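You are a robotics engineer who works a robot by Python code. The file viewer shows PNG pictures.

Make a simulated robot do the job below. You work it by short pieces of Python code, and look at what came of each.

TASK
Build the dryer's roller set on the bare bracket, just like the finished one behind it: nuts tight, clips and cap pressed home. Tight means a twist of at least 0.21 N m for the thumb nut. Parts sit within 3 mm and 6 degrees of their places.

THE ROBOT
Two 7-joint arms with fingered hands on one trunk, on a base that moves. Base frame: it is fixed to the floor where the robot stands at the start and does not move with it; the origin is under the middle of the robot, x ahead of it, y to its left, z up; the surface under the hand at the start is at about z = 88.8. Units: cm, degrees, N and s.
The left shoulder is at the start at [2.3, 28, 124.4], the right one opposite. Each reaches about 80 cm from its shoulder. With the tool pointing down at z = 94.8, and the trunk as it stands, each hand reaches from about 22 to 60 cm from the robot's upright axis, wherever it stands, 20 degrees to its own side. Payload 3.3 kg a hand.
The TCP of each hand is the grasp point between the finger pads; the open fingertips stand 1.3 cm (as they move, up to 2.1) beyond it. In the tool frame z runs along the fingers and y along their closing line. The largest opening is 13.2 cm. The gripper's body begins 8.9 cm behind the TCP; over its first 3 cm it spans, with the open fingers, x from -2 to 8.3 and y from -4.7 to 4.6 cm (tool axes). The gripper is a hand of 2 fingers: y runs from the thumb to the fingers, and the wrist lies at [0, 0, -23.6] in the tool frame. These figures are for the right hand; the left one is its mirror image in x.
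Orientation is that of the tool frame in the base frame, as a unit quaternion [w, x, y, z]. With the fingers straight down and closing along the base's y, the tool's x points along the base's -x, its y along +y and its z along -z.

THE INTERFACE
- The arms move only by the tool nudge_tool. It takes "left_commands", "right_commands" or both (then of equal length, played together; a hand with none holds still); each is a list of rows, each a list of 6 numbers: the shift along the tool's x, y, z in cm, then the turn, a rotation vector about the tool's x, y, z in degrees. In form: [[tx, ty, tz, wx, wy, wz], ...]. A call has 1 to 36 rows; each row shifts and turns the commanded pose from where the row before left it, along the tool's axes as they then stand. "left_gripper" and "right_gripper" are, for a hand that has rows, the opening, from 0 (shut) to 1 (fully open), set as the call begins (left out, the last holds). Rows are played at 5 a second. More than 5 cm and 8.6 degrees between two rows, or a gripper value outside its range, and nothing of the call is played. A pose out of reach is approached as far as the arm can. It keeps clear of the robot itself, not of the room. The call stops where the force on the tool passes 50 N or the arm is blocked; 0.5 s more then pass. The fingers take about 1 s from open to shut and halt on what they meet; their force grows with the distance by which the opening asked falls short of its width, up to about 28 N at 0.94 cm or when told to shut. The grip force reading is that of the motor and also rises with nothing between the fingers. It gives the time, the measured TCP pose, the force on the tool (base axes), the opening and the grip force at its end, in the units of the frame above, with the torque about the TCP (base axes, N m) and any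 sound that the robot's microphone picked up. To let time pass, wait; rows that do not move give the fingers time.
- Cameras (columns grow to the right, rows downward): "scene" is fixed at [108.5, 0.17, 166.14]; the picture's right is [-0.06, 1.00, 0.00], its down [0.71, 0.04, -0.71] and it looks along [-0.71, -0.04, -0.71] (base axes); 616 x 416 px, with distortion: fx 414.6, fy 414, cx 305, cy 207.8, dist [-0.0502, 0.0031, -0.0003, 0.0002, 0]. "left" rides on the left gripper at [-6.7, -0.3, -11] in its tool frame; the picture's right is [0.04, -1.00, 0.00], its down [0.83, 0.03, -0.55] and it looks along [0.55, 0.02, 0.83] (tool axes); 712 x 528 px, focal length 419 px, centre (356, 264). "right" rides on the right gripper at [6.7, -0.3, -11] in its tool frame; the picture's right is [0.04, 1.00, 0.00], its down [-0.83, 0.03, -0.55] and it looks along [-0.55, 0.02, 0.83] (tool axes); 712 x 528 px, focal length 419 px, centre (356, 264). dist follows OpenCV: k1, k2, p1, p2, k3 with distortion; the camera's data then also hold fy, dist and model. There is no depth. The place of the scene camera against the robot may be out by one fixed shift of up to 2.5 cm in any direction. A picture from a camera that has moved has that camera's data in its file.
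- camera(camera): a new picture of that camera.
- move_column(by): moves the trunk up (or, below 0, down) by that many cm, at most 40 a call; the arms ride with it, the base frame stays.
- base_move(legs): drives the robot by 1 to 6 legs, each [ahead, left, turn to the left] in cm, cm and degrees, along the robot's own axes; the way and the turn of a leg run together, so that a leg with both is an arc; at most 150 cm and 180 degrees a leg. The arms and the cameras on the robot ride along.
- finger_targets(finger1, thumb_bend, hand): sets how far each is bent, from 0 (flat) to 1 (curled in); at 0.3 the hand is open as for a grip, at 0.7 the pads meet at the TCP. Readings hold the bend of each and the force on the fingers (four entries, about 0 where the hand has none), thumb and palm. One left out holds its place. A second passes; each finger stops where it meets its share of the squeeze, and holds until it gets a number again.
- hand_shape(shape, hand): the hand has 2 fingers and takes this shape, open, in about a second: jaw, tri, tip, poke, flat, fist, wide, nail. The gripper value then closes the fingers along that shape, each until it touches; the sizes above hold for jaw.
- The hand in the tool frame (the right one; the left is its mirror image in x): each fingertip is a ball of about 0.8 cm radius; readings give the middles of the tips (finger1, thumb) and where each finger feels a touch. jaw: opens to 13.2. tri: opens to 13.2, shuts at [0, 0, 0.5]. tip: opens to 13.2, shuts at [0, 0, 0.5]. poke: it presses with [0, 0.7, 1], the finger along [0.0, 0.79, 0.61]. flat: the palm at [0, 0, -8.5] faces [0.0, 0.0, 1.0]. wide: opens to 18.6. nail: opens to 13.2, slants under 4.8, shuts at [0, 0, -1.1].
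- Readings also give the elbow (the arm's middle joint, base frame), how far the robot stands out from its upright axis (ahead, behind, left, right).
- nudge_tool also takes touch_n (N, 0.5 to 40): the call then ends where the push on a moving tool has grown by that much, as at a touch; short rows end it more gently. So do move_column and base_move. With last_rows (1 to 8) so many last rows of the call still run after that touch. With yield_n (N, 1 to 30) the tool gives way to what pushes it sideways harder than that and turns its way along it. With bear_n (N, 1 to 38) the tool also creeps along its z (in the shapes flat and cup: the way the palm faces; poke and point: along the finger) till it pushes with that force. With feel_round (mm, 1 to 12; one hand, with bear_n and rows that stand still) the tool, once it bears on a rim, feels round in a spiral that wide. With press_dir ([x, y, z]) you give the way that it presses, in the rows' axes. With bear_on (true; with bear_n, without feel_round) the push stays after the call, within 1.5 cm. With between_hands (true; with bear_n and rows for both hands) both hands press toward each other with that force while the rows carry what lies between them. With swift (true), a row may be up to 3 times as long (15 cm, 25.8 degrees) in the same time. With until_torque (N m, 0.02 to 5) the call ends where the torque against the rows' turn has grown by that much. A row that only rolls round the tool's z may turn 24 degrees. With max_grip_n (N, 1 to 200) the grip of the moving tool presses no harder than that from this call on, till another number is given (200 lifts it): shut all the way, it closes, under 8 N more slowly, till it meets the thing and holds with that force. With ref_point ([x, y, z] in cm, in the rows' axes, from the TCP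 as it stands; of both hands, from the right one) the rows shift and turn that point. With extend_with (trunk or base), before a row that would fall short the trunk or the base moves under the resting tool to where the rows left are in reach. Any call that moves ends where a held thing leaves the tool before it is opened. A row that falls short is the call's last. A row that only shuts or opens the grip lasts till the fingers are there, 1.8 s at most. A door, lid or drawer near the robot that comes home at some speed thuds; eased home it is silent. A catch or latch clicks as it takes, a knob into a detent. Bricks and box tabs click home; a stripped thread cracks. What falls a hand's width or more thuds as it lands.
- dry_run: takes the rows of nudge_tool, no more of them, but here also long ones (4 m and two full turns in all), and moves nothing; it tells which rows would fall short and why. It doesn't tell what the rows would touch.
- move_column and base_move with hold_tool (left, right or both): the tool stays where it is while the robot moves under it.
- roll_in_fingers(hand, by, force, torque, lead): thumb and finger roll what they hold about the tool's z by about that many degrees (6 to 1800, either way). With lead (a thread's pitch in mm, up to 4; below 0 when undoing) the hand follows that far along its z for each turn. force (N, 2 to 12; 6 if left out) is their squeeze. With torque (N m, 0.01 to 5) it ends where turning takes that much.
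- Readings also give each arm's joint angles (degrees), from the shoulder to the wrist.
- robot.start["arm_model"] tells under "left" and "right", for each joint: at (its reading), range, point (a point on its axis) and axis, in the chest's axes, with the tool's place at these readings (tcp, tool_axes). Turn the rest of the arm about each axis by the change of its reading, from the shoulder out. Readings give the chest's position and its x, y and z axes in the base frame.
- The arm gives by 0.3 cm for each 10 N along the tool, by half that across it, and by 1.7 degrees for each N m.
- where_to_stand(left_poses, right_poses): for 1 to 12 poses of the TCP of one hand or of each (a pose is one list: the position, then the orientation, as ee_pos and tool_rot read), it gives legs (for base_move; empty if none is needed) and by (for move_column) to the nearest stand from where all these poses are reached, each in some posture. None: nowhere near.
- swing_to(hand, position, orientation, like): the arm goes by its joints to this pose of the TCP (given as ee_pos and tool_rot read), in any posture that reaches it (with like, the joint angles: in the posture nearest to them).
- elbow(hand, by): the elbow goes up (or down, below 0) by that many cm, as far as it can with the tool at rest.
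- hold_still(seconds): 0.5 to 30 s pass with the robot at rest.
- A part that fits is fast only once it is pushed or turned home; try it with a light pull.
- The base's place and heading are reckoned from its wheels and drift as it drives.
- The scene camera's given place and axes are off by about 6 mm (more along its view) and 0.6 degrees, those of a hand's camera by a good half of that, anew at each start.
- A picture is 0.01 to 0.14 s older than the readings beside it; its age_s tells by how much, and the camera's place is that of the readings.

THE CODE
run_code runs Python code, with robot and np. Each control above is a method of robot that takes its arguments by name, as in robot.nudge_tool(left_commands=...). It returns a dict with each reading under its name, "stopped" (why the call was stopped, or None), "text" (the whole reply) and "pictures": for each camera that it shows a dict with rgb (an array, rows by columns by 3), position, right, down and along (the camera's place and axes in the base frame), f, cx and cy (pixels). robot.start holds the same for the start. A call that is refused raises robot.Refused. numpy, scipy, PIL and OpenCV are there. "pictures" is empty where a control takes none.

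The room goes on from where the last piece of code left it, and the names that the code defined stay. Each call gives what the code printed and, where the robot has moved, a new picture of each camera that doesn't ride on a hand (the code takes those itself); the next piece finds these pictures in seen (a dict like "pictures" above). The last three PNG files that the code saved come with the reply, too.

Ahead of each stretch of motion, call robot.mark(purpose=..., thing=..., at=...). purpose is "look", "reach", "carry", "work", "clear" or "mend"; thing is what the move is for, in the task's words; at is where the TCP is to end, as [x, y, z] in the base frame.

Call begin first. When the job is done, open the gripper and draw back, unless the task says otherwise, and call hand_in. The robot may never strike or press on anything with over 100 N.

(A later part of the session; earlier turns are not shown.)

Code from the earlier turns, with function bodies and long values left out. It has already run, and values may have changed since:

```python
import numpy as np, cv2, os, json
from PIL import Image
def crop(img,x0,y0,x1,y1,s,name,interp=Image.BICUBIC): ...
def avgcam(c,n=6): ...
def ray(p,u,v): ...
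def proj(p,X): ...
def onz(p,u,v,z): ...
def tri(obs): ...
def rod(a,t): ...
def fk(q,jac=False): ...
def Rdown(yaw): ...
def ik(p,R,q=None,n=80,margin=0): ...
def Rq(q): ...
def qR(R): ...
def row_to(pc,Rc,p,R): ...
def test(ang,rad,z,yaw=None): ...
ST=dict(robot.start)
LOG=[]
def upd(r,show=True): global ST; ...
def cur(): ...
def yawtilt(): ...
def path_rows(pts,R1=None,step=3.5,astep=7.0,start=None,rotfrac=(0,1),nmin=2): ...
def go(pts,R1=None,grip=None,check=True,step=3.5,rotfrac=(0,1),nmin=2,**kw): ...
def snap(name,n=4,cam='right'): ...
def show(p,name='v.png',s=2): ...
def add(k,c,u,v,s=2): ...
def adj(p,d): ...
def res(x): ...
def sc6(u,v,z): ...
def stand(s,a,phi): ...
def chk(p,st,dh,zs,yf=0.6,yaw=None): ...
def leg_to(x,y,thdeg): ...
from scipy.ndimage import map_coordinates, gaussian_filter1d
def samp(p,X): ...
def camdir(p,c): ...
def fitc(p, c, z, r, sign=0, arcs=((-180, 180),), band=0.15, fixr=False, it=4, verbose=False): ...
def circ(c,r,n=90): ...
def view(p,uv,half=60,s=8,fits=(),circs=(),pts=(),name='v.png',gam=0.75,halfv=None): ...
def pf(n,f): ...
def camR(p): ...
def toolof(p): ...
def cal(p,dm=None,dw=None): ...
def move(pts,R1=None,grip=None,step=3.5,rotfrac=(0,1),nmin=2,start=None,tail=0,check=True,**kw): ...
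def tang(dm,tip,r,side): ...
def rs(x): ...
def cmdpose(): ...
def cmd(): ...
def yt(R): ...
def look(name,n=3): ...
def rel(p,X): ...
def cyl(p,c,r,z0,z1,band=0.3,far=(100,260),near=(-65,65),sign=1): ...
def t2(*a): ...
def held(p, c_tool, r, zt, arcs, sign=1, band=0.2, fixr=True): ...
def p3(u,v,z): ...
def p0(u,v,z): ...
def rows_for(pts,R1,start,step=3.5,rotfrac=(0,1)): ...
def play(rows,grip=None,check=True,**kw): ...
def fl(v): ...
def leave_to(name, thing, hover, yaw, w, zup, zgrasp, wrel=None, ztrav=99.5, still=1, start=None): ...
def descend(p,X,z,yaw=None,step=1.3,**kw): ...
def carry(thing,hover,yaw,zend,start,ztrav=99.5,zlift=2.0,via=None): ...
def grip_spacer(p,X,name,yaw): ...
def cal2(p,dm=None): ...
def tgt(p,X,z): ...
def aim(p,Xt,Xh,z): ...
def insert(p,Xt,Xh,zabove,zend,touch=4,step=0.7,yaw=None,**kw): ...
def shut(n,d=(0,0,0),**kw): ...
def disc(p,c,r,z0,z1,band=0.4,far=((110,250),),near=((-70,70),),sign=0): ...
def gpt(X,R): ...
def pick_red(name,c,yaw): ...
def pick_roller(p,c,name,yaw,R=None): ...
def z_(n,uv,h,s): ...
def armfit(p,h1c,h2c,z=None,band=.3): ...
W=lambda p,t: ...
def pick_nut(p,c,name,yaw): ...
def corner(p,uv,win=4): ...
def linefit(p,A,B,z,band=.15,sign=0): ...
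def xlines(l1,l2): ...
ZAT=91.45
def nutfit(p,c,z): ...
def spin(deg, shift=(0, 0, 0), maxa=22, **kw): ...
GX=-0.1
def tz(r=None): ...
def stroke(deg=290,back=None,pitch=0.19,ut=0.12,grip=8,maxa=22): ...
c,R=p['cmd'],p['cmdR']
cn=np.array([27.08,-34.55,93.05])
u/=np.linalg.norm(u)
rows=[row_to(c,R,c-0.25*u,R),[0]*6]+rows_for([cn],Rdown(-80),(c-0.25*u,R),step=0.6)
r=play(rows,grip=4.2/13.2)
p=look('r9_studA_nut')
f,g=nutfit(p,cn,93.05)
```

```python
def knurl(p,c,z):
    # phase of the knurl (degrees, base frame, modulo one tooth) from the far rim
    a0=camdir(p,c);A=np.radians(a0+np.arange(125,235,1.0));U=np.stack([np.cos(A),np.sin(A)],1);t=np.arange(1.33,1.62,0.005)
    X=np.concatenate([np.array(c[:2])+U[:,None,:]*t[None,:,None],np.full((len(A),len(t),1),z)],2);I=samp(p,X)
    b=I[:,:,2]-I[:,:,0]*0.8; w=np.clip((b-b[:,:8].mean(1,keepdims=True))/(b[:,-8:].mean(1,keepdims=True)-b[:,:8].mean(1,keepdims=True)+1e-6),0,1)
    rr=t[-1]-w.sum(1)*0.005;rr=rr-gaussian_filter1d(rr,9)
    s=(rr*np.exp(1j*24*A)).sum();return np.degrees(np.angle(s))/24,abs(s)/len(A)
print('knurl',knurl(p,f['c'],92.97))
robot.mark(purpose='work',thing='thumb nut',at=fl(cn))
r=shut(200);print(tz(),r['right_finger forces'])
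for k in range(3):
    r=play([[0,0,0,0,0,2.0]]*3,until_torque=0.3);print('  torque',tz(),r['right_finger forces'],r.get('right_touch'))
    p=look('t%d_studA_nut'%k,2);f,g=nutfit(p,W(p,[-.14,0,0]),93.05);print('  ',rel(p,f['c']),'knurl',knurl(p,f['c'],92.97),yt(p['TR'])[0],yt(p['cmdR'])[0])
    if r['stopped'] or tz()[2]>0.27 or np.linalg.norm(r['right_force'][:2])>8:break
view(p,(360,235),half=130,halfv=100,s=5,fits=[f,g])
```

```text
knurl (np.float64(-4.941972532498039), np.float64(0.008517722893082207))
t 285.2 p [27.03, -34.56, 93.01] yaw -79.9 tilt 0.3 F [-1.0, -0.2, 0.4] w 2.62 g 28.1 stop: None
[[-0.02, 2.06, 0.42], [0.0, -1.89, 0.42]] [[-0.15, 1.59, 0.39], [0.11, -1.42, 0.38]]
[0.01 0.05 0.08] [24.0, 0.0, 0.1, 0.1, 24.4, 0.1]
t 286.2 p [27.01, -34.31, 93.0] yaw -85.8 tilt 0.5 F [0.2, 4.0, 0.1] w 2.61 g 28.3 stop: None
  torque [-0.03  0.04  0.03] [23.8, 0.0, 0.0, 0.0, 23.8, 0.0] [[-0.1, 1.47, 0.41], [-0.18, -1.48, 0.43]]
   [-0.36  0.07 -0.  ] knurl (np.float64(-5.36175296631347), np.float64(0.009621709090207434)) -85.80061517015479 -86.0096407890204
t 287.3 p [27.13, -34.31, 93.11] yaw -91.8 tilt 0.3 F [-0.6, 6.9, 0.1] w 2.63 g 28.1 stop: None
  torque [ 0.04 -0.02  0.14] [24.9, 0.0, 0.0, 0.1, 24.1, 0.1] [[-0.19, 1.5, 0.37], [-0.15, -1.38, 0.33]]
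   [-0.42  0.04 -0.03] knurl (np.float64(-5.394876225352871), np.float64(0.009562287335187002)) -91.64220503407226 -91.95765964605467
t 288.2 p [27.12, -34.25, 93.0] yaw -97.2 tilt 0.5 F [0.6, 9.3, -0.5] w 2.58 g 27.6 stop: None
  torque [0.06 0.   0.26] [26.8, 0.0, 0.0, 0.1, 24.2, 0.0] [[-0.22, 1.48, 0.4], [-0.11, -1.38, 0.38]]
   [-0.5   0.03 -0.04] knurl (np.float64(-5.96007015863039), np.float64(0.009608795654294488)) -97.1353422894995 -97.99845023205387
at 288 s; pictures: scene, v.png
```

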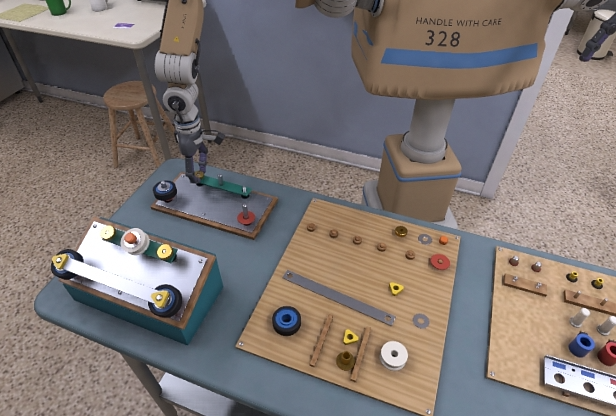

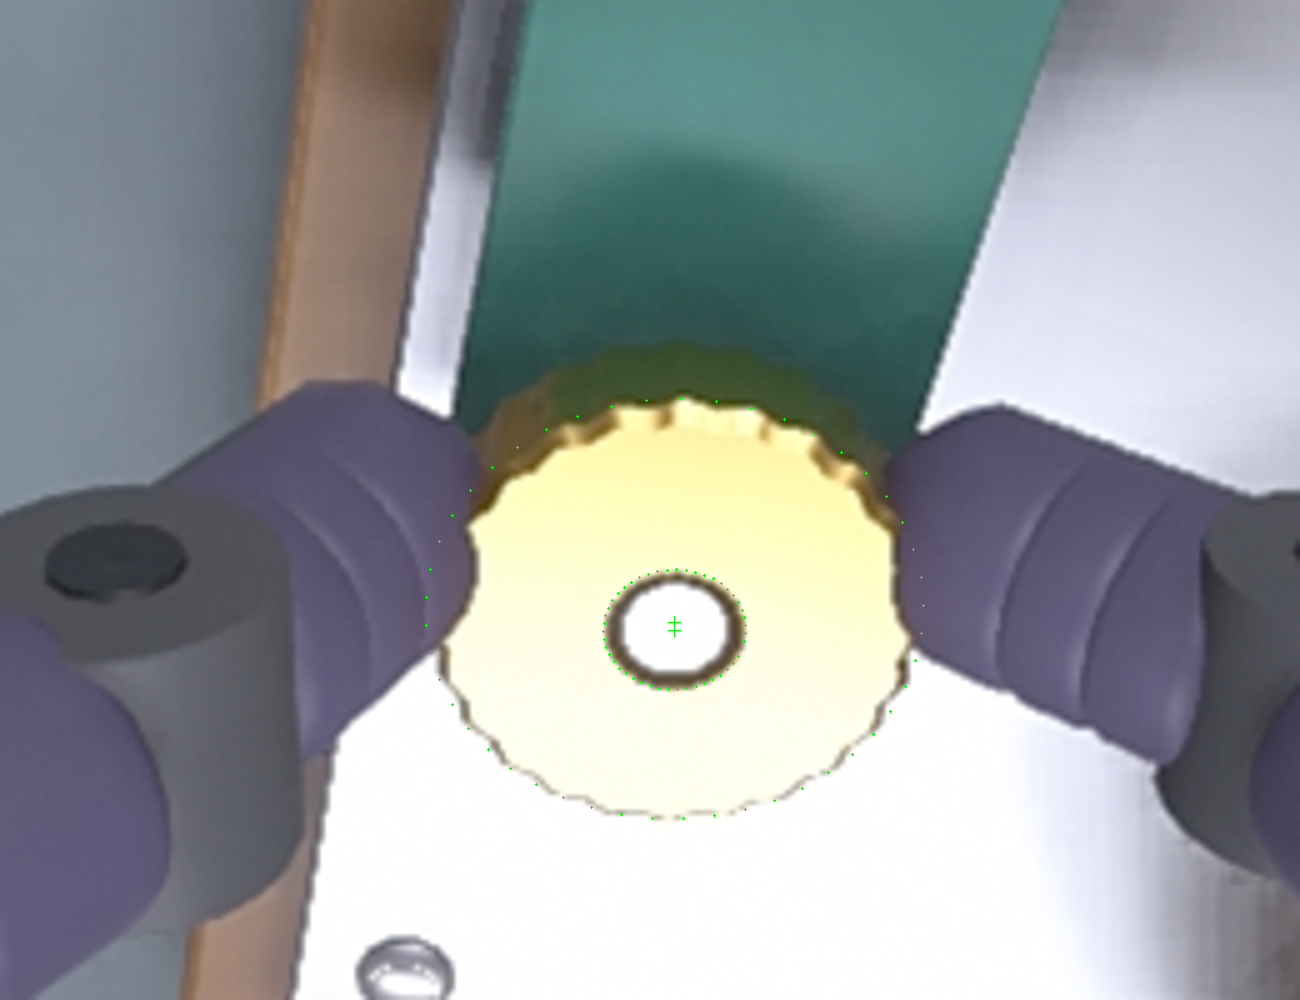

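```python
r=play([[-0.08,0,0,0,0,1.5]]*3);print('  torque',tz(),r['right_finger forces'],r.get('right_touch'))
p=look('t3_studA_nut',2);f,g=nutfit(p,W(p,[-.45,0,0]),93.05);print('  ',rel(p,f['c']),'knurl',knurl(p,f['c'],92.97),yt(p['TR'])[0],yt(p['cmdR'])[0])
print([ (l.get('time'),l.get('right_wrist_torque')) for l in LOG[-3:]])
Z=np.array([l['right_wrist_torque'] for l in LOG if 'right_wrist_torque' in l and l.get('right_grasp_force',9)<0.5]);print(Z.mean(0),Z.std(0))
```

```text
t 289.1 p [27.13, -34.38, 93.01] yaw -102.0 tilt 0.3 F [0.4, 8.4, 0.3] w 2.6 g 28.6 stop: None
  torque [0.   0.01 0.09] [25.1, 0.1, 0.0, 0.1, 27.4, 0.0] [[0.02, 1.54, 0.38], [-0.02, -1.38, 0.42]]
   [-0.26  0.04 -0.03] knurl (np.float64(-6.019346595913464), np.float64(0.010662068483189265)) -101.85295593130104 -102.4666507607779
[(287.3, [0.04, -0.02, 0.14]), (288.2, [0.06, 0.0, 0.26]), (289.1, [0.0, 0.01, 0.09])]
[0.01 0.   0.  ] [0.02 0.02 0.02]
at 289 s; pictures: scene
```

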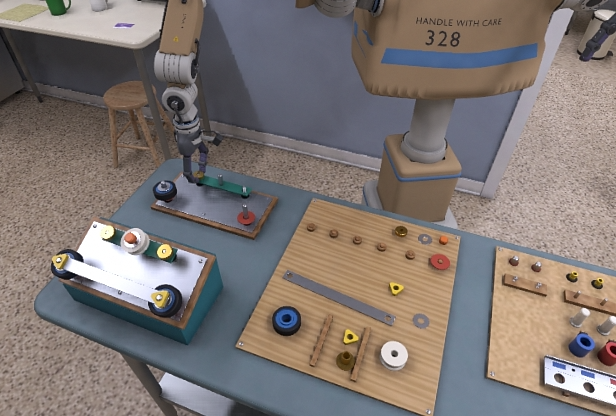

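```python
c,R=p['cmd'],p['cmdR']
r=play([[0]*6]+rows_for([[27.07,-34.56,93.03]],Rdown(-85),(c,R),step=0.6),grip=3.6/13.2)
p=look('t4_studA_nut',2);f,g=nutfit(p,W(p,[-.14,0,0]),93.05);print('  ',rel(p,f['c']),'knurl',knurl(p,f['c'],92.97))
r=upd(robot.roll_in_fingers(hand='right',by=40,force=12,torque=0.28,lead=1.25))
print(r['text'][r['text'].find('right_force'):])
p=look('t5_studA_nut',2);f,g=nutfit(p,W(p,[-.14,0,0]),93.05);print('  ',rel(p,f['c']),'knurl',knurl(p,f['c'],92.97))
view(p,(360,235),half=130,halfv=100,s=5,fits=[f,g])
```

```text
t 292.1 p [27.15, -34.59, 93.15] yaw -85.1 tilt 0.3 F [0.6, 0.7, 0.9] w 3.43 g 0.0 stop: None
   [-0.08 -0.02  0.02] knurl (np.float64(-5.551847370475627), np.float64(0.009926341084639582))
t 298.4 p [27.03, -34.52, 93.06] yaw -125.0 tilt 0.2 F [-0.6, -0.5, 0.1] w 3.35 g 0.1 stop: None
right_force: [-0.6, -0.5, 0.1]
right_mean force: [-0.8, -0.83, -0.03]
right_wrist_torque: [0.01, -0.01, -0.03]
right_width: 3.35
right_grasp_force: 0.1
right_shape: tip
right_bend: [0.6, 0.6]
right_finger forces: [0.0, 0.0, 0.0, 0.0, 0.0, 0.0]
right_fingertips: [[0.0, 2.53, 0.5], [0.09, -2.61, 0.47]]
right_joint angles: [45.7, 107.4, -110.3, 96.8, -26.2, 5.7, 125.5]
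right_elbow: [18.27, -28.99, 141.24]
trunk travel left (down, up): [-66.1, 10.0]
robot x, y, heading: [11.24, 27.2, 10.1]
stands out: [37.3, 30.4, 44.6, 68.7]
chest position: [11.53, 26.95, 137.6]
chest axes: [[0.9845, 0.1753, -0.0031], [-0.1752, 0.9845, 0.0018], [0.0034, -0.0012, 1.0]]
fingers rolled: 40.0
strokes: 1
   [-0.08  0.01  0.02] knurl (np.float64(-5.806645500151926), np.float64(0.010044468273910713))
at 298 s; pictures: scene, v.png
```

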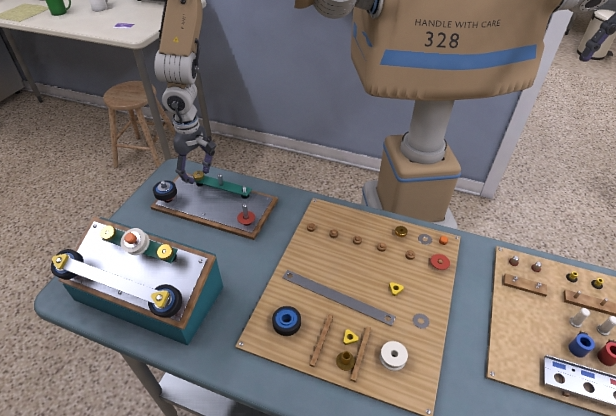

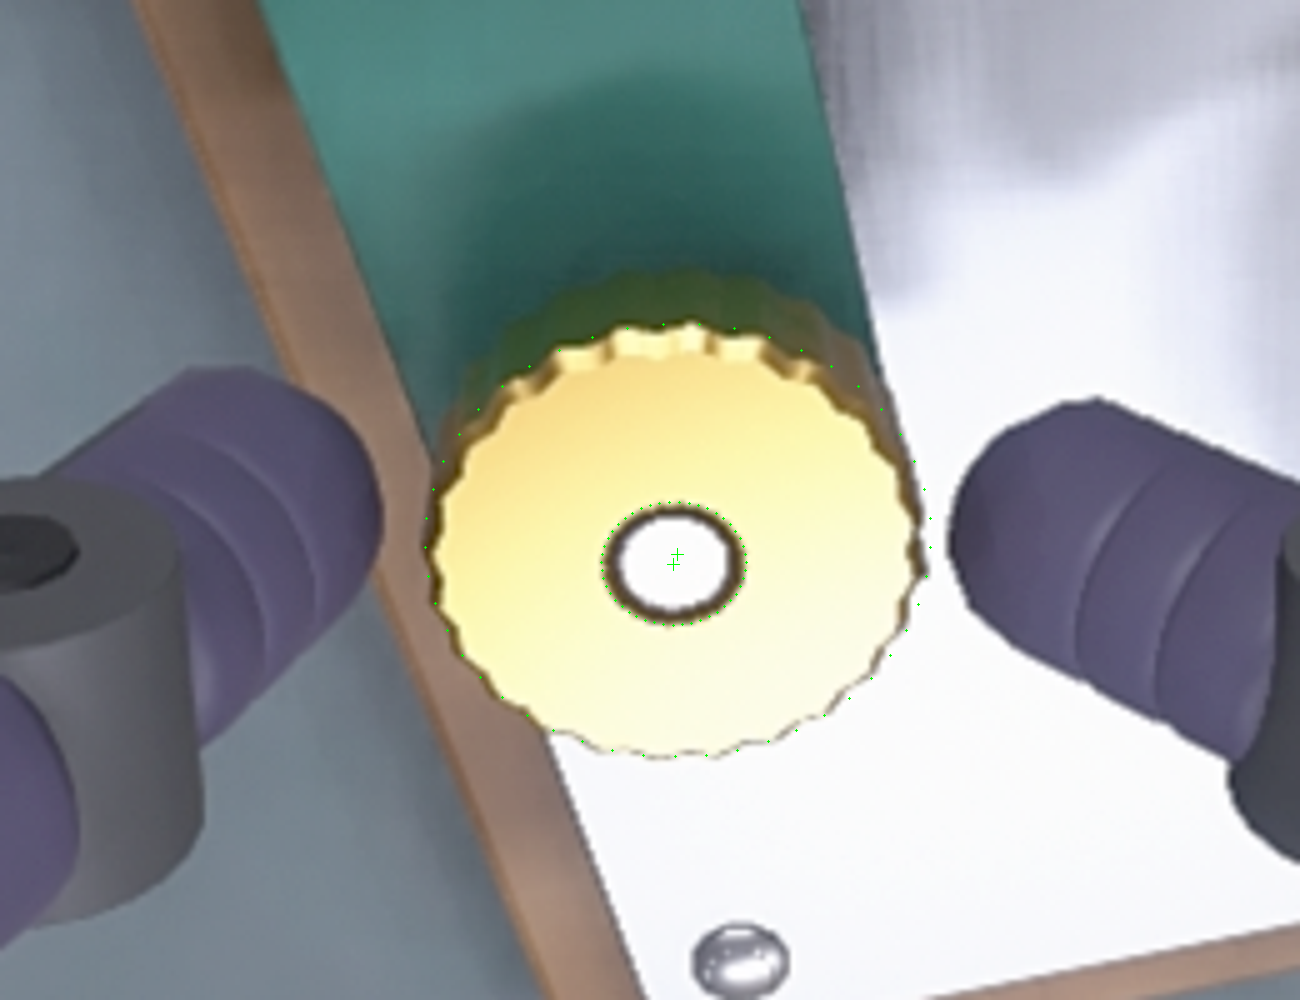

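```python
play(spin(45*-1),grip=3.6/13.2);r=shut(200);print(tz())
r=play([[0,0,0,0,0,8.0]]+[[0,0,0,0,0,12.0]]*3,until_torque=0.27);print('  torque',tz(),r['right_finger forces'],r.get('right_touch'));print(r['text'][-160:])
p=look('t6_studA_nut',2);f,g=nutfit(p,W(p,[-.14,0,0]),93.05);print('  ',rel(p,f['c']),'knurl',knurl(p,f['c'],92.97),yt(p['TR'])[0])
view(p,(360,235),half=130,halfv=100,s=5,fits=[f,g])
```

```text
t 299.5 p [26.99, -34.51, 93.07] yaw -79.9 tilt 0.2 F [0.0, 0.2, 0.3] w 3.49 g 0.2 stop: None
t 301.2 p [27.02, -34.5, 93.03] yaw -80.0 tilt 0.2 F [-0.3, -0.2, -0.2] w 2.49 g 28.0 stop: None
[[-0.02, 2.02, 0.39], [0.01, -1.93, 0.44]] [[0.06, 1.53, 0.35], [0.16, -1.33, 0.43]]
[ 0.   -0.02  0.1 ]
t 303.2 p [27.05, -34.89, 93.08] yaw -123.9 tilt 0.5 F [-3.4, -1.9, -0.6] w 2.45 g 28.1 stop: None
  torque [-0.04 -0.06  0.17] [27.0, 0.1, 0.0, 0.0, 28.2, 0.1] [[-0.08, 1.54, 0.39], [-0.06, -1.38, 0.41]]
s out: [37.4, 30.4, 44.6, 68.6]
chest position: [11.63, 26.9, 137.67]
chest axes: [[0.9845, 0.1753, -0.0029], [-0.1753, 0.9845, 0.0024], [0.0033, -0.0019, 1.0]]
   [0.16 0.04 0.04] knurl (np.float64(4.940221396352536), np.float64(0.009680611347035375)) -123.83879337502084
at 303 s; pictures: scene, v.png
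```

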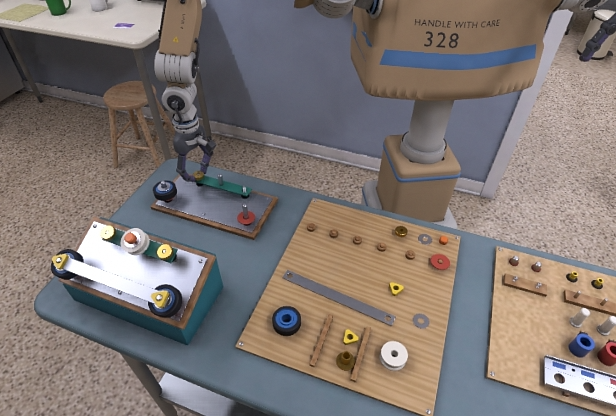

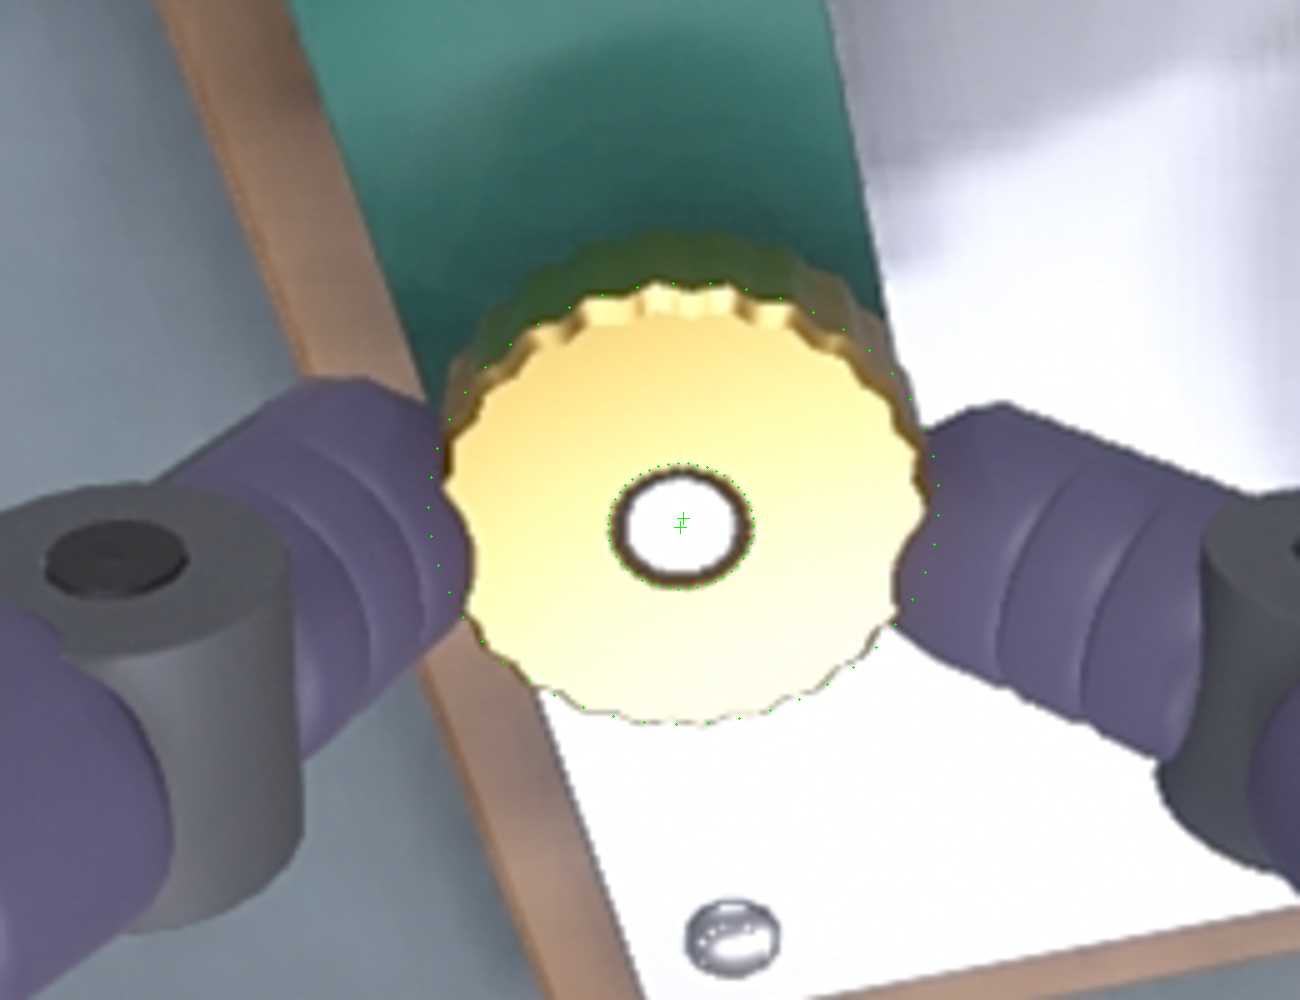

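```python
c,R=p['cmd'],p['cmdR']
robot.mark(purpose='clear',thing='thumb nut',at=fl([c[0],c[1],97.0]))
play([[0]*6]+rows_for([[c[0],c[1],97.0]],R,(c,R),step=2.2),grip=4.2/13.2)
c=np.array([c[0],c[1],97.0]);n2=np.array([41.4,18.4,90.13])
robot.mark(purpose='reach',thing='second thumb nut',at=fl([n2[0],n2[1],90.22]))
r=play(rows_for([c+[1.0,4,2.2],[33.5,-12,100],[39.5,10,98],np.r_[n2[:2],93.3]],Rdown(22),(c,R),step=4),grip=4.3/13.2)
p=look('h_nut2');print(p['T'],p['cmd'],r['right_fingertips'],r['right_joint angles'])
f=fitc(p,n2,90.05,1.49,band=.5,arcs=((110,250),),fixr=True);fh=fitc(p,f['c'],90.13,.425,band=.15,sign=1);pf('top',f);pf('hole',fh)
view(p,(358,205),half=200,halfv=120,s=3,fits=[f,fh])
```

```text
t 305.8 p [27.1, -34.67, 96.84] yaw -123.9 tilt 0.2 F [-0.2, -0.6, 0.1] w 4.23 g 0.1 stop: None
t 313.7 p [41.52, 18.32, 93.31] yaw 22.3 tilt 0.2 F [0.2, 0.4, 1.2] w 4.35 g 0.0 stop: None
[41.43 18.39 93.22] [41.37 18.41 93.23] [[-0.05, 2.85, 0.5], [0.0, -3.05, 0.53]] [85.5, 10.5, -121.7, 108.6, -60.2, -14.3, 83.4]
top [41.26 18.44 90.05] r 1.490 inl 0.71
hole [41.34 18.47 90.13] r 0.418 inl 1.00
at 314 s; pictures: scene, v.png
```

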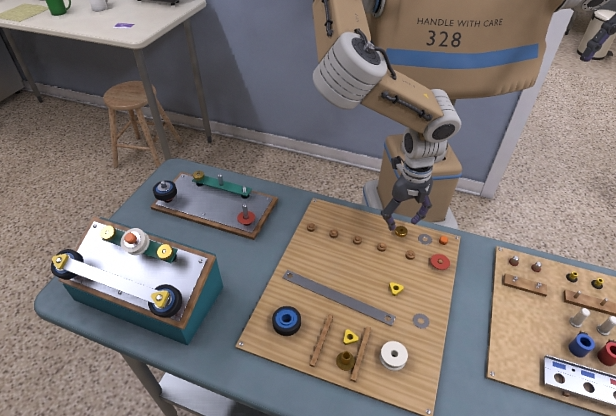

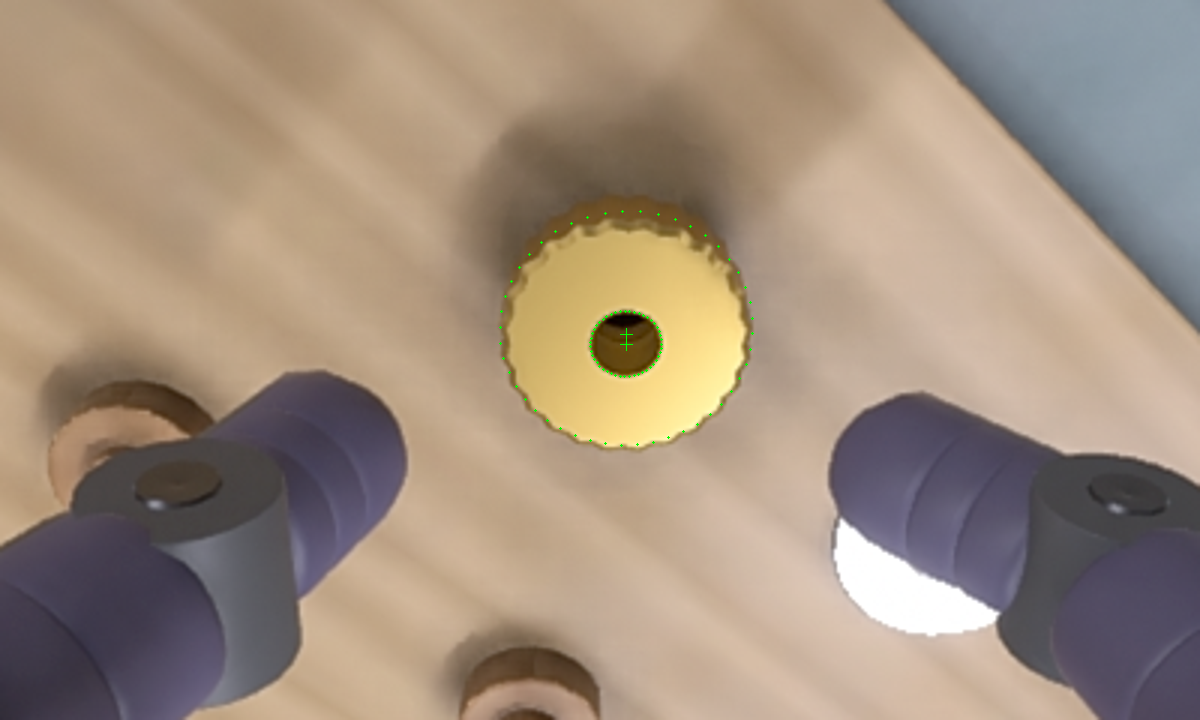

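```python
descend(p,gpt(fh['c'],Rdown(22)),90.28,22)
p=look('g_nut2');f=fitc(p,fh['c'],90.13,.425,band=0.25,fixr=True,sign=1);print(rel(p,f['c']),p['T'],f['inl'])
assert abs(rel(p,f['c'])[0]-GX)<0.22 and f['inl']>.7
shut(9);q=look('c_nut2');f=fitc(q,f['c'],90.13,.425,band=0.25,fixr=True,sign=1);ht=rel(q,f['c']);print(ht)
assert 2.3<ST['right_width']<2.9 and ST['right_grasp_force']>4
c=q['cmd'];YN=158
r=carry('thumb nut',np.r_[31.1,-21.55,98.5],YN,93.05,(q['cmd'],q['cmdR']),via=[c+[0,0,2],c+[-1.2,-4,7],[36,-4,100],[32,-18.5,99.5]])
print(r['right_joint angles'])
p=look('h_studB_nut');print(p['T'],p['cmd'],p['tcp'],r.get('right_touch'))
hh=held(p,ht,0.425,ht[2],((-180,180),),sign=0,band=0.1);hb=held(p,ht,1.49,ht[2]+.98,((-55,55),),sign=0,band=0.1);print(hh['t'],hb['t'],hh['inl'],hb['inl'])
f1=fitc(p,[31.0,-21.5],ZAT+.05,.68,sign=1,arcs=((-80,80),),band=0.3,fixr=True);pf('arm hole',f1);print(rel(p,f1['c']))
f2=fitc(p,f1['c'],93.03,.3,arcs=((-130,130),),band=0.1,fixr=True);pf('tip',f2);print(rel(p,f2['c']))
view(p,(358,190),half=90,halfv=75,s=7,fits=[f1,f2,hh,hb])
```

```text
t 314.7 p [41.39, 18.28, 90.27] yaw 22.3 tilt 0.3 F [0.3, 1.0, -0.4] w 4.35 g 0.0 stop: None
[-0.08  0.09  0.17] [41.27 18.41 90.3 ] 1.0
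t 316.0 p [41.4, 18.28, 90.27] yaw 22.3 tilt 0.3 F [0.8, -0.1, 0.7] w 2.66 g 9.1 stop: None
[[-0.05, 2.09, 0.52], [0.06, -1.91, 0.43]] [[0.02, 1.64, 0.44], [0.04, -1.3, 0.38]]
[-0.08  0.12  0.17]
t 323.4 p [31.25, -21.53, 98.53] yaw 158.0 tilt 0.1 F [0.0, -0.1, -0.9] w 2.65 g 9.1 stop: None
[88.7, 112.6, -116.0, 126.8, -67.1, -15.8, -136.8]
[ 31.06 -21.57  98.46] [ 31.08 -21.55  98.5 ] [ 31.25 -21.53  98.53] [[-0.03, 1.64, 0.53], [0.0, -1.31, 0.42]]
[-0.06  0.13  0.17] [-0.1   0.13  1.15] 0.9444444444444444 0.8571428571428571
arm hole [ 30.82 -21.54  91.5 ] r 0.680 inl 0.82
[-0.26  0.04  6.96]
tip [ 31.01 -21.54  93.03] r 0.300 inl 0.60
[-0.09 -0.03  5.43]
at 323 s; pictures: scene, v.png
```

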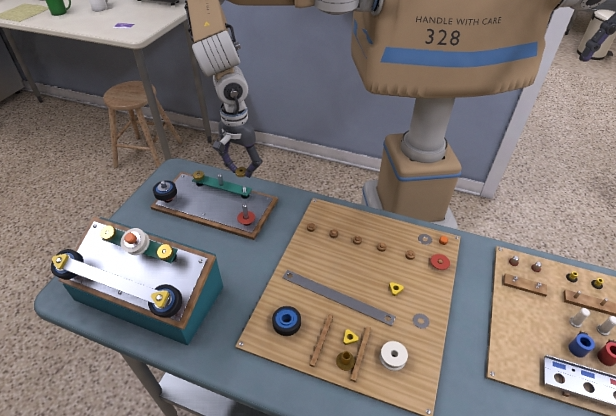

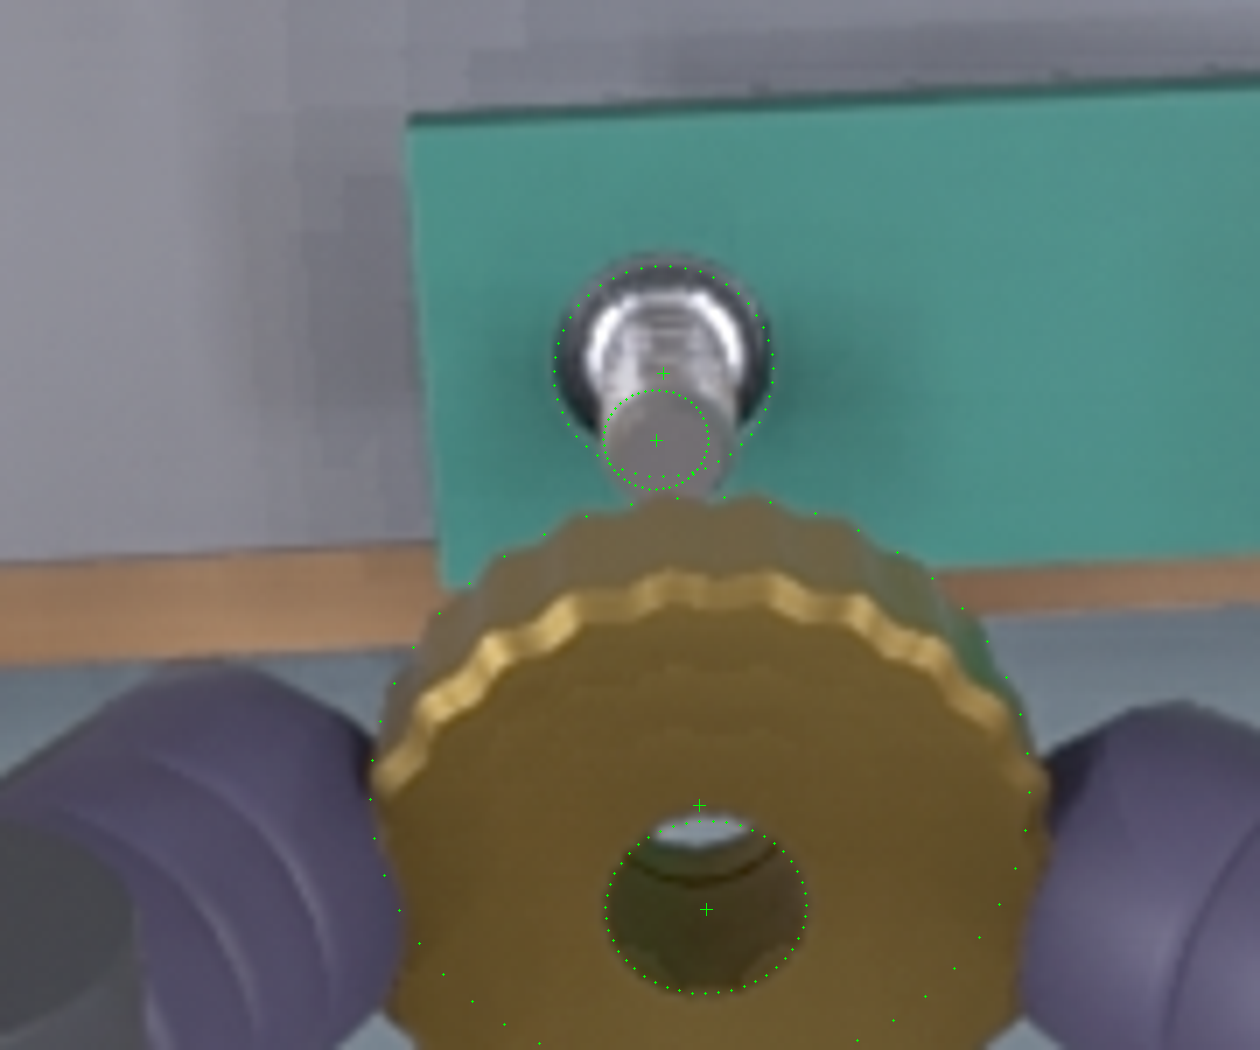

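```python
Xt=W(p,[-0.19,0.045,5.4]);Xh=(hh['c']+hb['c'])/2
tg=aim(p,Xt,Xh,95.0);c=p['cmd'];R1=Rdown(YN)
rows=[row_to(c,p['cmdR'],np.r_[tg[:2],98.0],R1)]+[[0,0,0.5,0,0,0]]*6+[[0,0,0.25,0,0,0]]*4+[[0,0,0.15,0,0,0]]*5
r=play(rows,touch_n=3)
p=look('s_studB_nut');print(p['T'],p['cmd'],p['tcp'],r['right_fingertips'])
hh=held(p,ht,0.425,ht[2],((-180,180),),sign=0,band=0.1);print(hh['t'],hh['c'])
view(p,(360,215),half=130,halfv=100,s=5,fits=[hh])
```

```text
t 327.0 p [31.01, -21.45, 93.64] yaw 158.0 tilt 0.1 F [-0.8, 2.9, 0.1] w 2.63 g 8.9 stop: stopped in row 16 (right hand): the force on the tool changed by as much as was asked; the commanded pose now lies on the row's line, as far along as the tool got
[ 30.98 -21.48  93.57] [ 31.   -21.47  93.52] [ 31.01 -21.45  93.64] [[-0.05, 2.09, 0.52], [0.06, -1.91, 0.43]]
[-0.13  0.1   0.17] [ 30.83 -21.53  93.39]
at 327 s; pictures: scene, v.png
```

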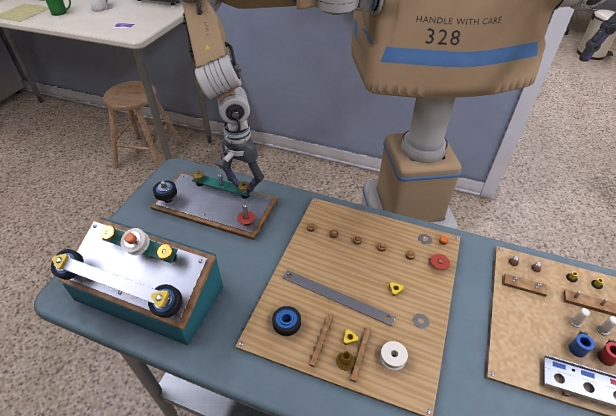

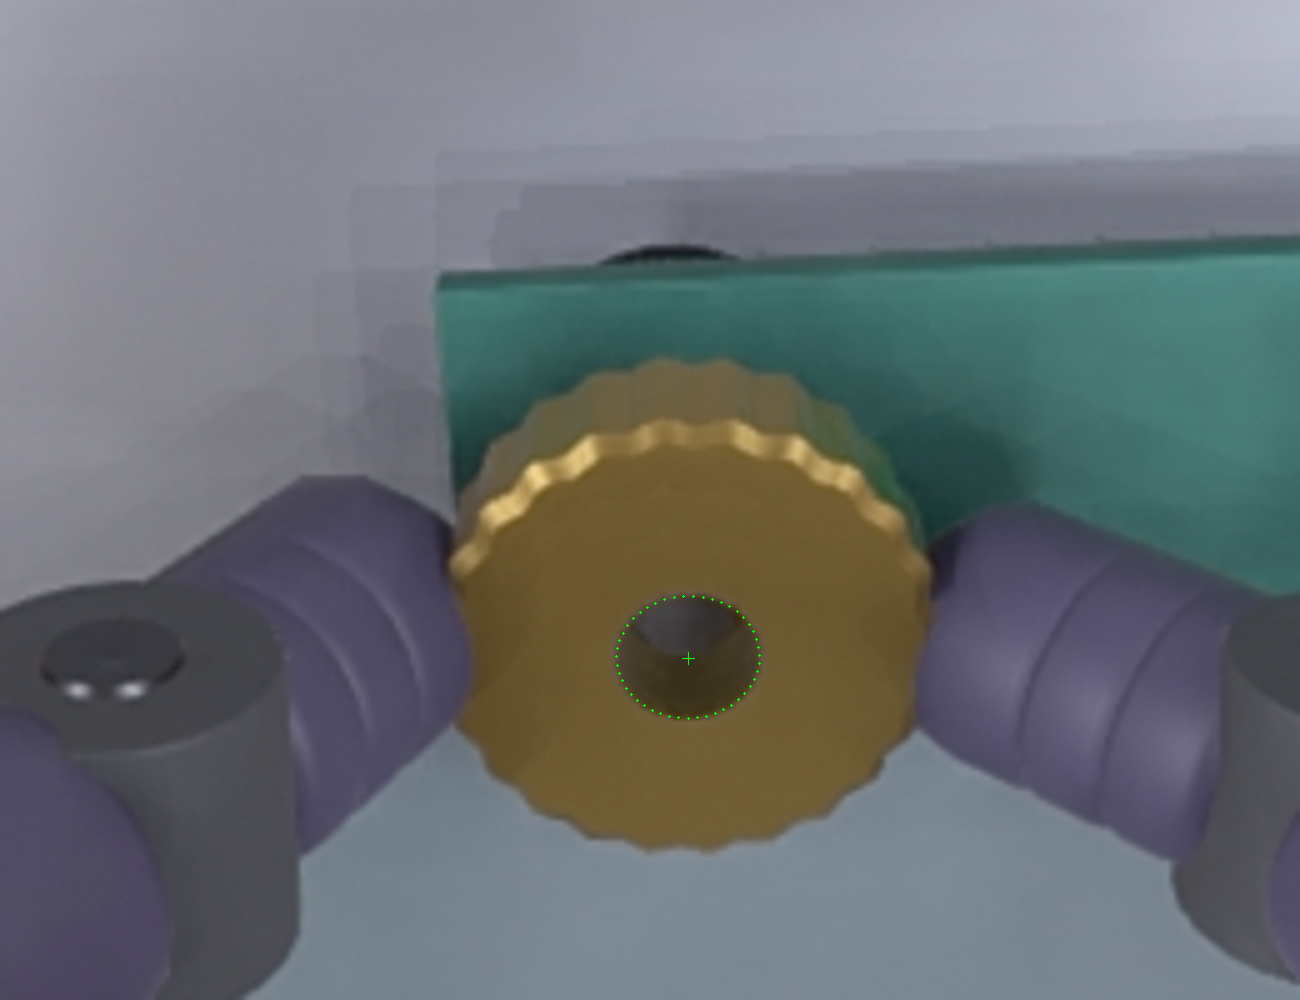

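```python
robot.mark(purpose='work',thing='second thumb nut',at=[31.0,-21.47,93.05])
r=play(spin(290,(0,0,0.1)),until_torque=0.15);print(tz(),r['right_joint angles'][-1])
p=look('r1_studB_nut',2);f,g=nutfit(p,W(p,[-.14,0,0]),93.42);print(rel(p,f['c']),p['T'],p['cmd'])
ims=[view(p,(360,250),half=60,s=5,name=None,fits=[f])]
for k in range(3):
    if r['stopped'] or np.linalg.norm(r['right_force'])>6: break
    r=stroke(290,pitch=0.15,ut=0.15)
    p=look('r%d_studB_nut'%(k+2),2);f,g=nutfit(p,W(p,[-.14,0,0]),93.32-0.1*k);print(rel(p,f['c']),p['T'],p['cmd'])
    ims.append(view(p,(360,250),half=60,s=5,name=None,fits=[f]))
Image.fromarray(np.hstack(ims)).resize((450*len(ims),450)).save('v.png')
```

```text
t 330.5 p [30.94, -21.5, 93.5] yaw -131.9 tilt 0.1 F [-0.6, -0.6, 2.7] w 2.64 g 8.4 stop: None
[0.01 0.03 0.02] 148.5
[-0.02  0.11 -0.05] [ 30.92 -21.5   93.37] [ 31.02 -21.46  93.4 ]
t 334.8 p [30.97, -21.42, 93.5] yaw 158.1 tilt 0.3 F [0.4, 0.0, 0.3] w 3.91 g 0.2 stop: None
t 336.3 p [30.92, -21.44, 93.48] yaw 157.9 tilt 0.4 F [-0.8, -0.8, -0.1] w 2.74 g 8.0 stop: None
[[-0.01, 2.04, 0.45], [0.06, -2.02, 0.38]] [[0.08, 1.63, 0.44], [0.13, -1.41, 0.41]]
t 339.7 p [30.78, -21.44, 93.17] yaw -132.2 tilt 0.3 F [-1.0, -2.9, 0.6] w 2.65 g 7.6 stop: None
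torque [-0.01  0.02  0.02] [-0.01  0.02  0.05] 150.6 [[-0.01, 2.04, 0.45], [0.06, -2.02, 0.38]]
[ 0.06  0.12 -0.08] [ 30.97 -21.56  93.24] [ 31.03 -21.5   93.2 ]
t 344.0 p [30.93, -21.45, 93.27] yaw 158.0 tilt 0.2 F [0.0, 0.4, 0.6] w 3.88 g 0.0 stop: None
t 345.3 p [30.92, -21.48, 93.29] yaw 157.7 tilt 0.2 F [0.1, 0.5, 0.3] w 2.51 g 8.1 stop: None
[[0.05, 2.05, 0.52], [0.0, -2.01, 0.52]] [[0.0, 1.56, 0.51], [0.02, -1.33, 0.44]]
t 348.8 p [31.0, -21.57, 93.1] yaw -132.1 tilt 0.4 F [0.5, 0.0, -0.5] w 2.46 g 7.8 stop: None
torque [ 0.03  0.01 -0.01] [ 0.   -0.04  0.02] 151.4 [[0.05, 2.05, 0.52], [-0.09, -1.84, 0.45]]
[-0.1   0.12 -0.08] [ 30.96 -21.5   93.14] [ 31.03 -21.43  93.11]
t 353.1 p [31.03, -21.36, 92.93] yaw 158.1 tilt 0.2 F [-0.7, -0.1, 3.3] w 3.84 g 0.0 stop: None
t 354.3 p [30.99, -21.4, 92.97] yaw 158.0 tilt 0.2 F [-0.7, -0.1, -0.6] w 2.62 g 8.0 stop: None
[[-0.04, 2.16, 0.45], [0.02, -2.0, 0.37]] [[-0.07, 1.58, 0.53], [0.02, -1.37, 0.39]]
t 357.8 p [30.86, -21.46, 93.06] yaw -132.2 tilt 0.2 F [1.5, -1.6, -0.3] w 2.65 g 7.5 stop: None
torque [ 0.   -0.01  0.05] [-0.03 -0.05  0.07] 151.4 [[-0.04, 2.16, 0.45], [0.01, -1.88, 0.37]]
[-0.05  0.13 -0.17] [ 30.92 -21.51  92.95] [ 31.   -21.42  92.94]
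at 358 s; pictures: scene, v.png
```

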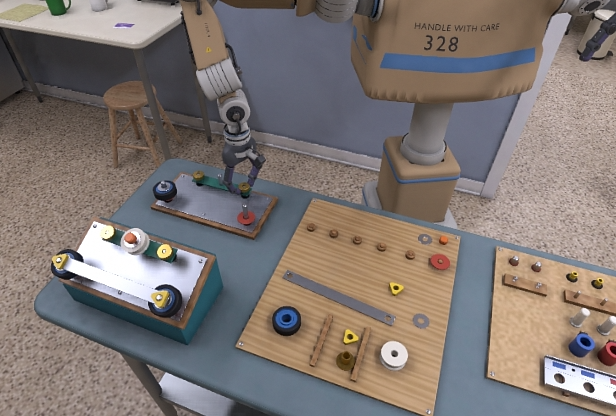

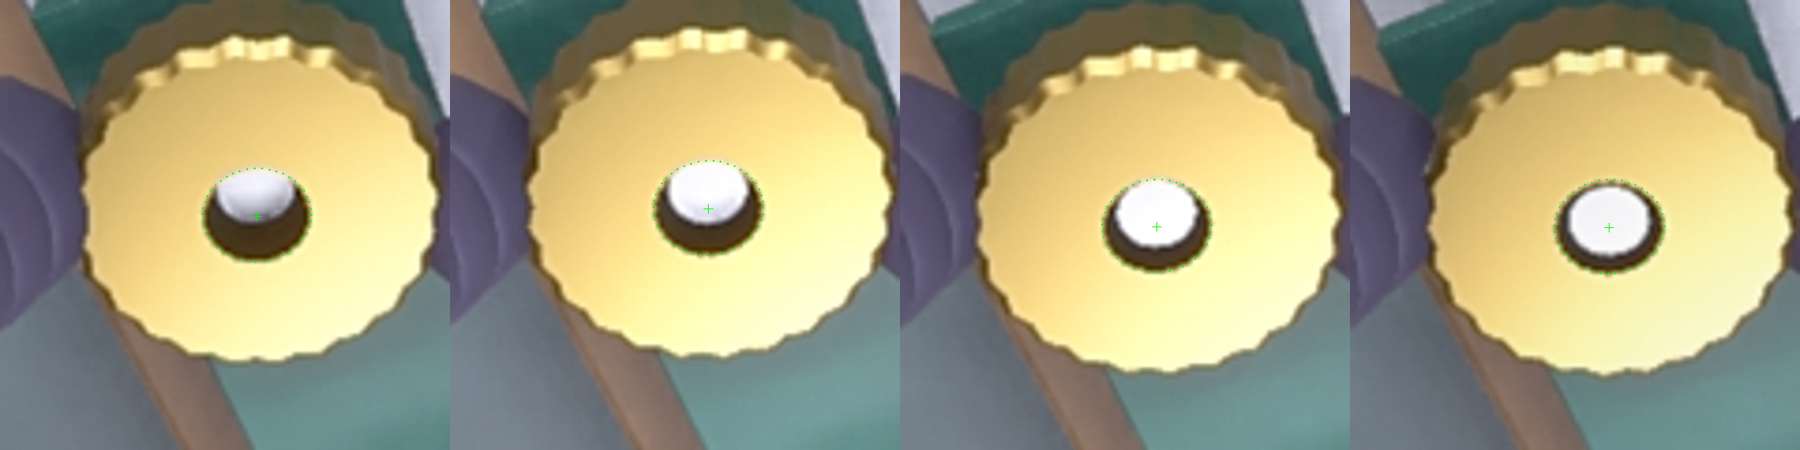

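```python
play([[0,0,-0.1,0,0,0]]+spin(-290,(0,0,-0.04)),grip=3.7/13.2);r=shut(200);print(tz())
rows=[[0,0,0.004,0,0,8.0]]+[[0,0,0.004,0,0,14.0]]*15
r=play(rows,until_torque=0.2);print('  torque',tz(),r['right_finger forces'],r.get('right_touch'),r['right_joint angles'][-1])
p=look('t1_studB_nut',2);f,g=nutfit(p,W(p,[-.14,0,0]),93.05);print('  ',rel(p,f['c']),'knurl',knurl(p,f['c'],92.97),yt(p['TR'])[0],p['T'],p['cmd'])
view(p,(360,235),half=130,halfv=100,s=5,fits=[f,g])
```

```text
t 362.1 p [30.98, -21.54, 93.12] yaw 158.2 tilt 0.1 F [-0.4, 0.1, -0.6] w 3.57 g 0.0 stop: None
t 363.2 p [30.81, -21.31, 92.99] yaw 158.1 tilt 0.3 F [-1.3, 3.4, 0.4] w 2.38 g 27.7 stop: None
[[0.02, 2.02, 0.42], [0.0, -1.89, 0.38]] [[0.1, 1.52, 0.47], [0.05, -1.41, 0.4]]
[0.02 0.   0.01]
t 366.8 p [30.96, -21.58, 92.99] yaw -59.9 tilt 0.2 F [2.9, -4.4, 0.4] w 2.39 g 27.7 stop: None
  torque [-0.05  0.01  0.07] [26.6, 0.1, 0.1, 0.0, 28.1, 0.0] [[-0.07, 1.49, 0.45], [-0.1, -1.39, 0.56]] 80.4
   [-0.14  0.09  0.02] knurl (np.float64(2.7594799095893556), np.float64(0.007795809099858572)) -59.94006834497446 [ 30.97 -21.52  93.07] [ 31.01 -21.47  93.06]
at 367 s; pictures: scene, v.png
```

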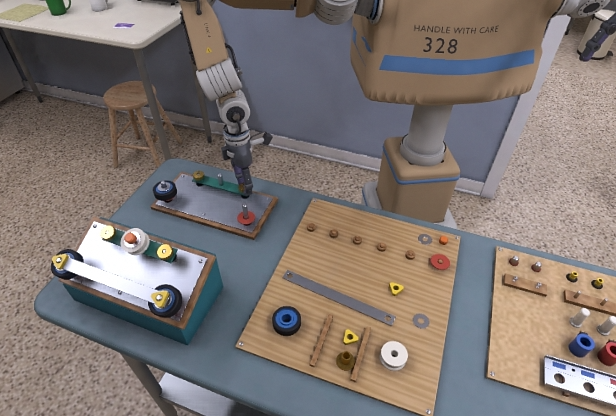

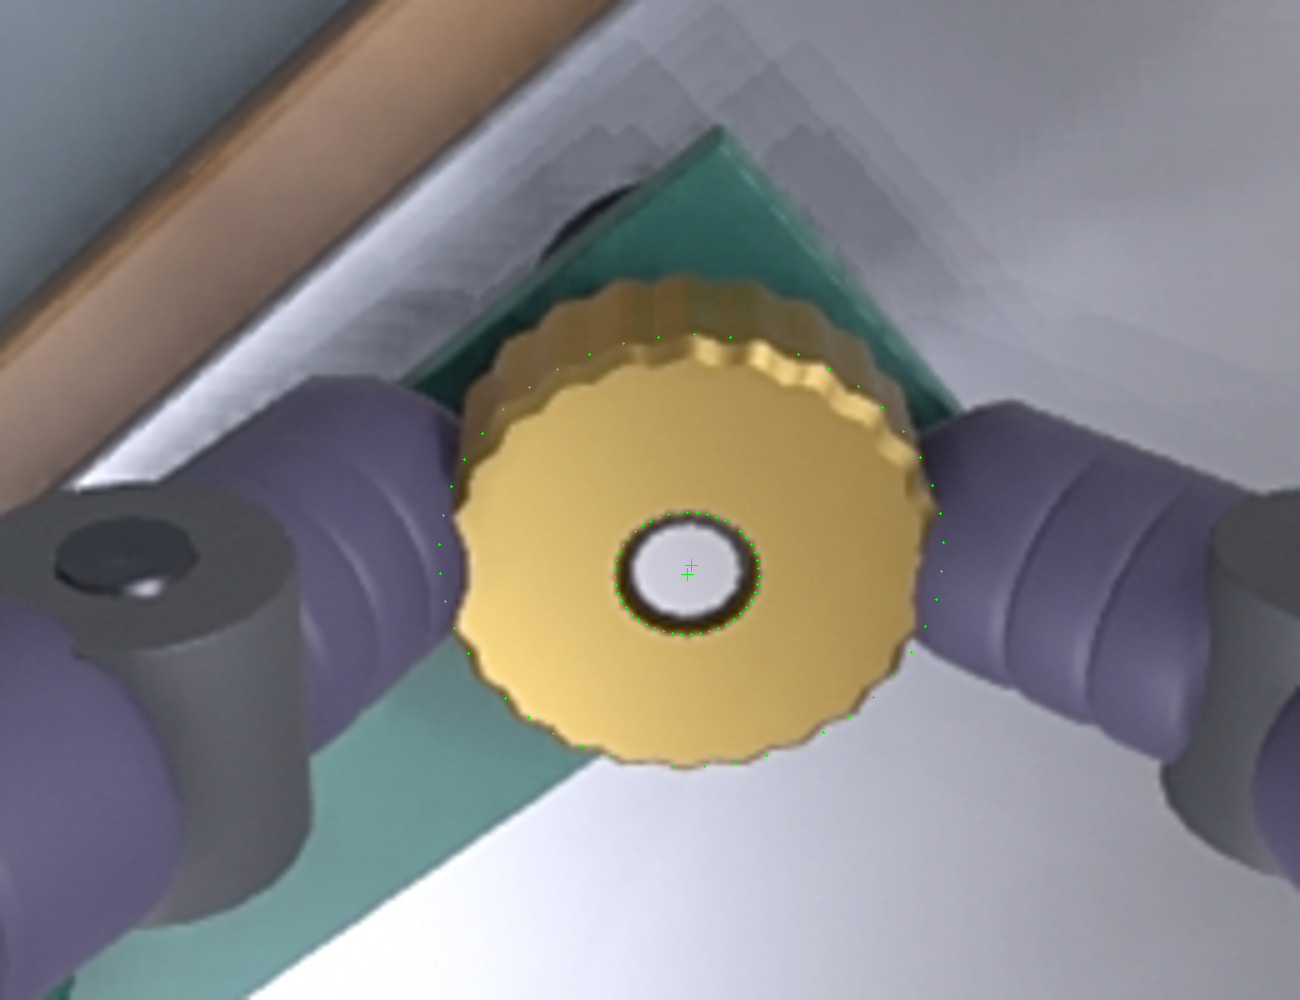

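```python
r=play([[0,0,0,0,0,8.0]]+[[0,0,0,0,0,12.0]]*5,until_torque=0.24);print('  torque',tz(),r['right_finger forces'],r.get('right_touch'),r['right_joint angles'][-1])
p=look('t2_studB_nut',2);f,g=nutfit(p,W(p,[-.14,0,0]),93.05);print('  ',rel(p,f['c']),'knurl',knurl(p,f['c'],92.97),yt(p['TR'])[0],p['T'],p['cmd'])
view(p,(360,235),half=130,halfv=100,s=5,fits=[f,g])
```

```text
t 368.3 p [31.03, -21.54, 93.03] yaw -127.9 tilt 0.3 F [-1.6, -0.6, 0.1] w 2.39 g 28.5 stop: None
  torque [-0.01  0.04  0.14] [26.2, 0.0, 0.0, 0.0, 26.4, 0.1] [[0.02, 1.48, 0.47], [-0.02, -1.3, 0.45]] 148.7
   [-0.13  0.09 -0.03] knurl (np.float64(-1.7187651832512028), np.float64(0.004336104490396478)) -127.78633034862791 [ 31.08 -21.51  93.02] [ 31.   -21.48  93.06]
at 368 s; pictures: scene, v.png
```

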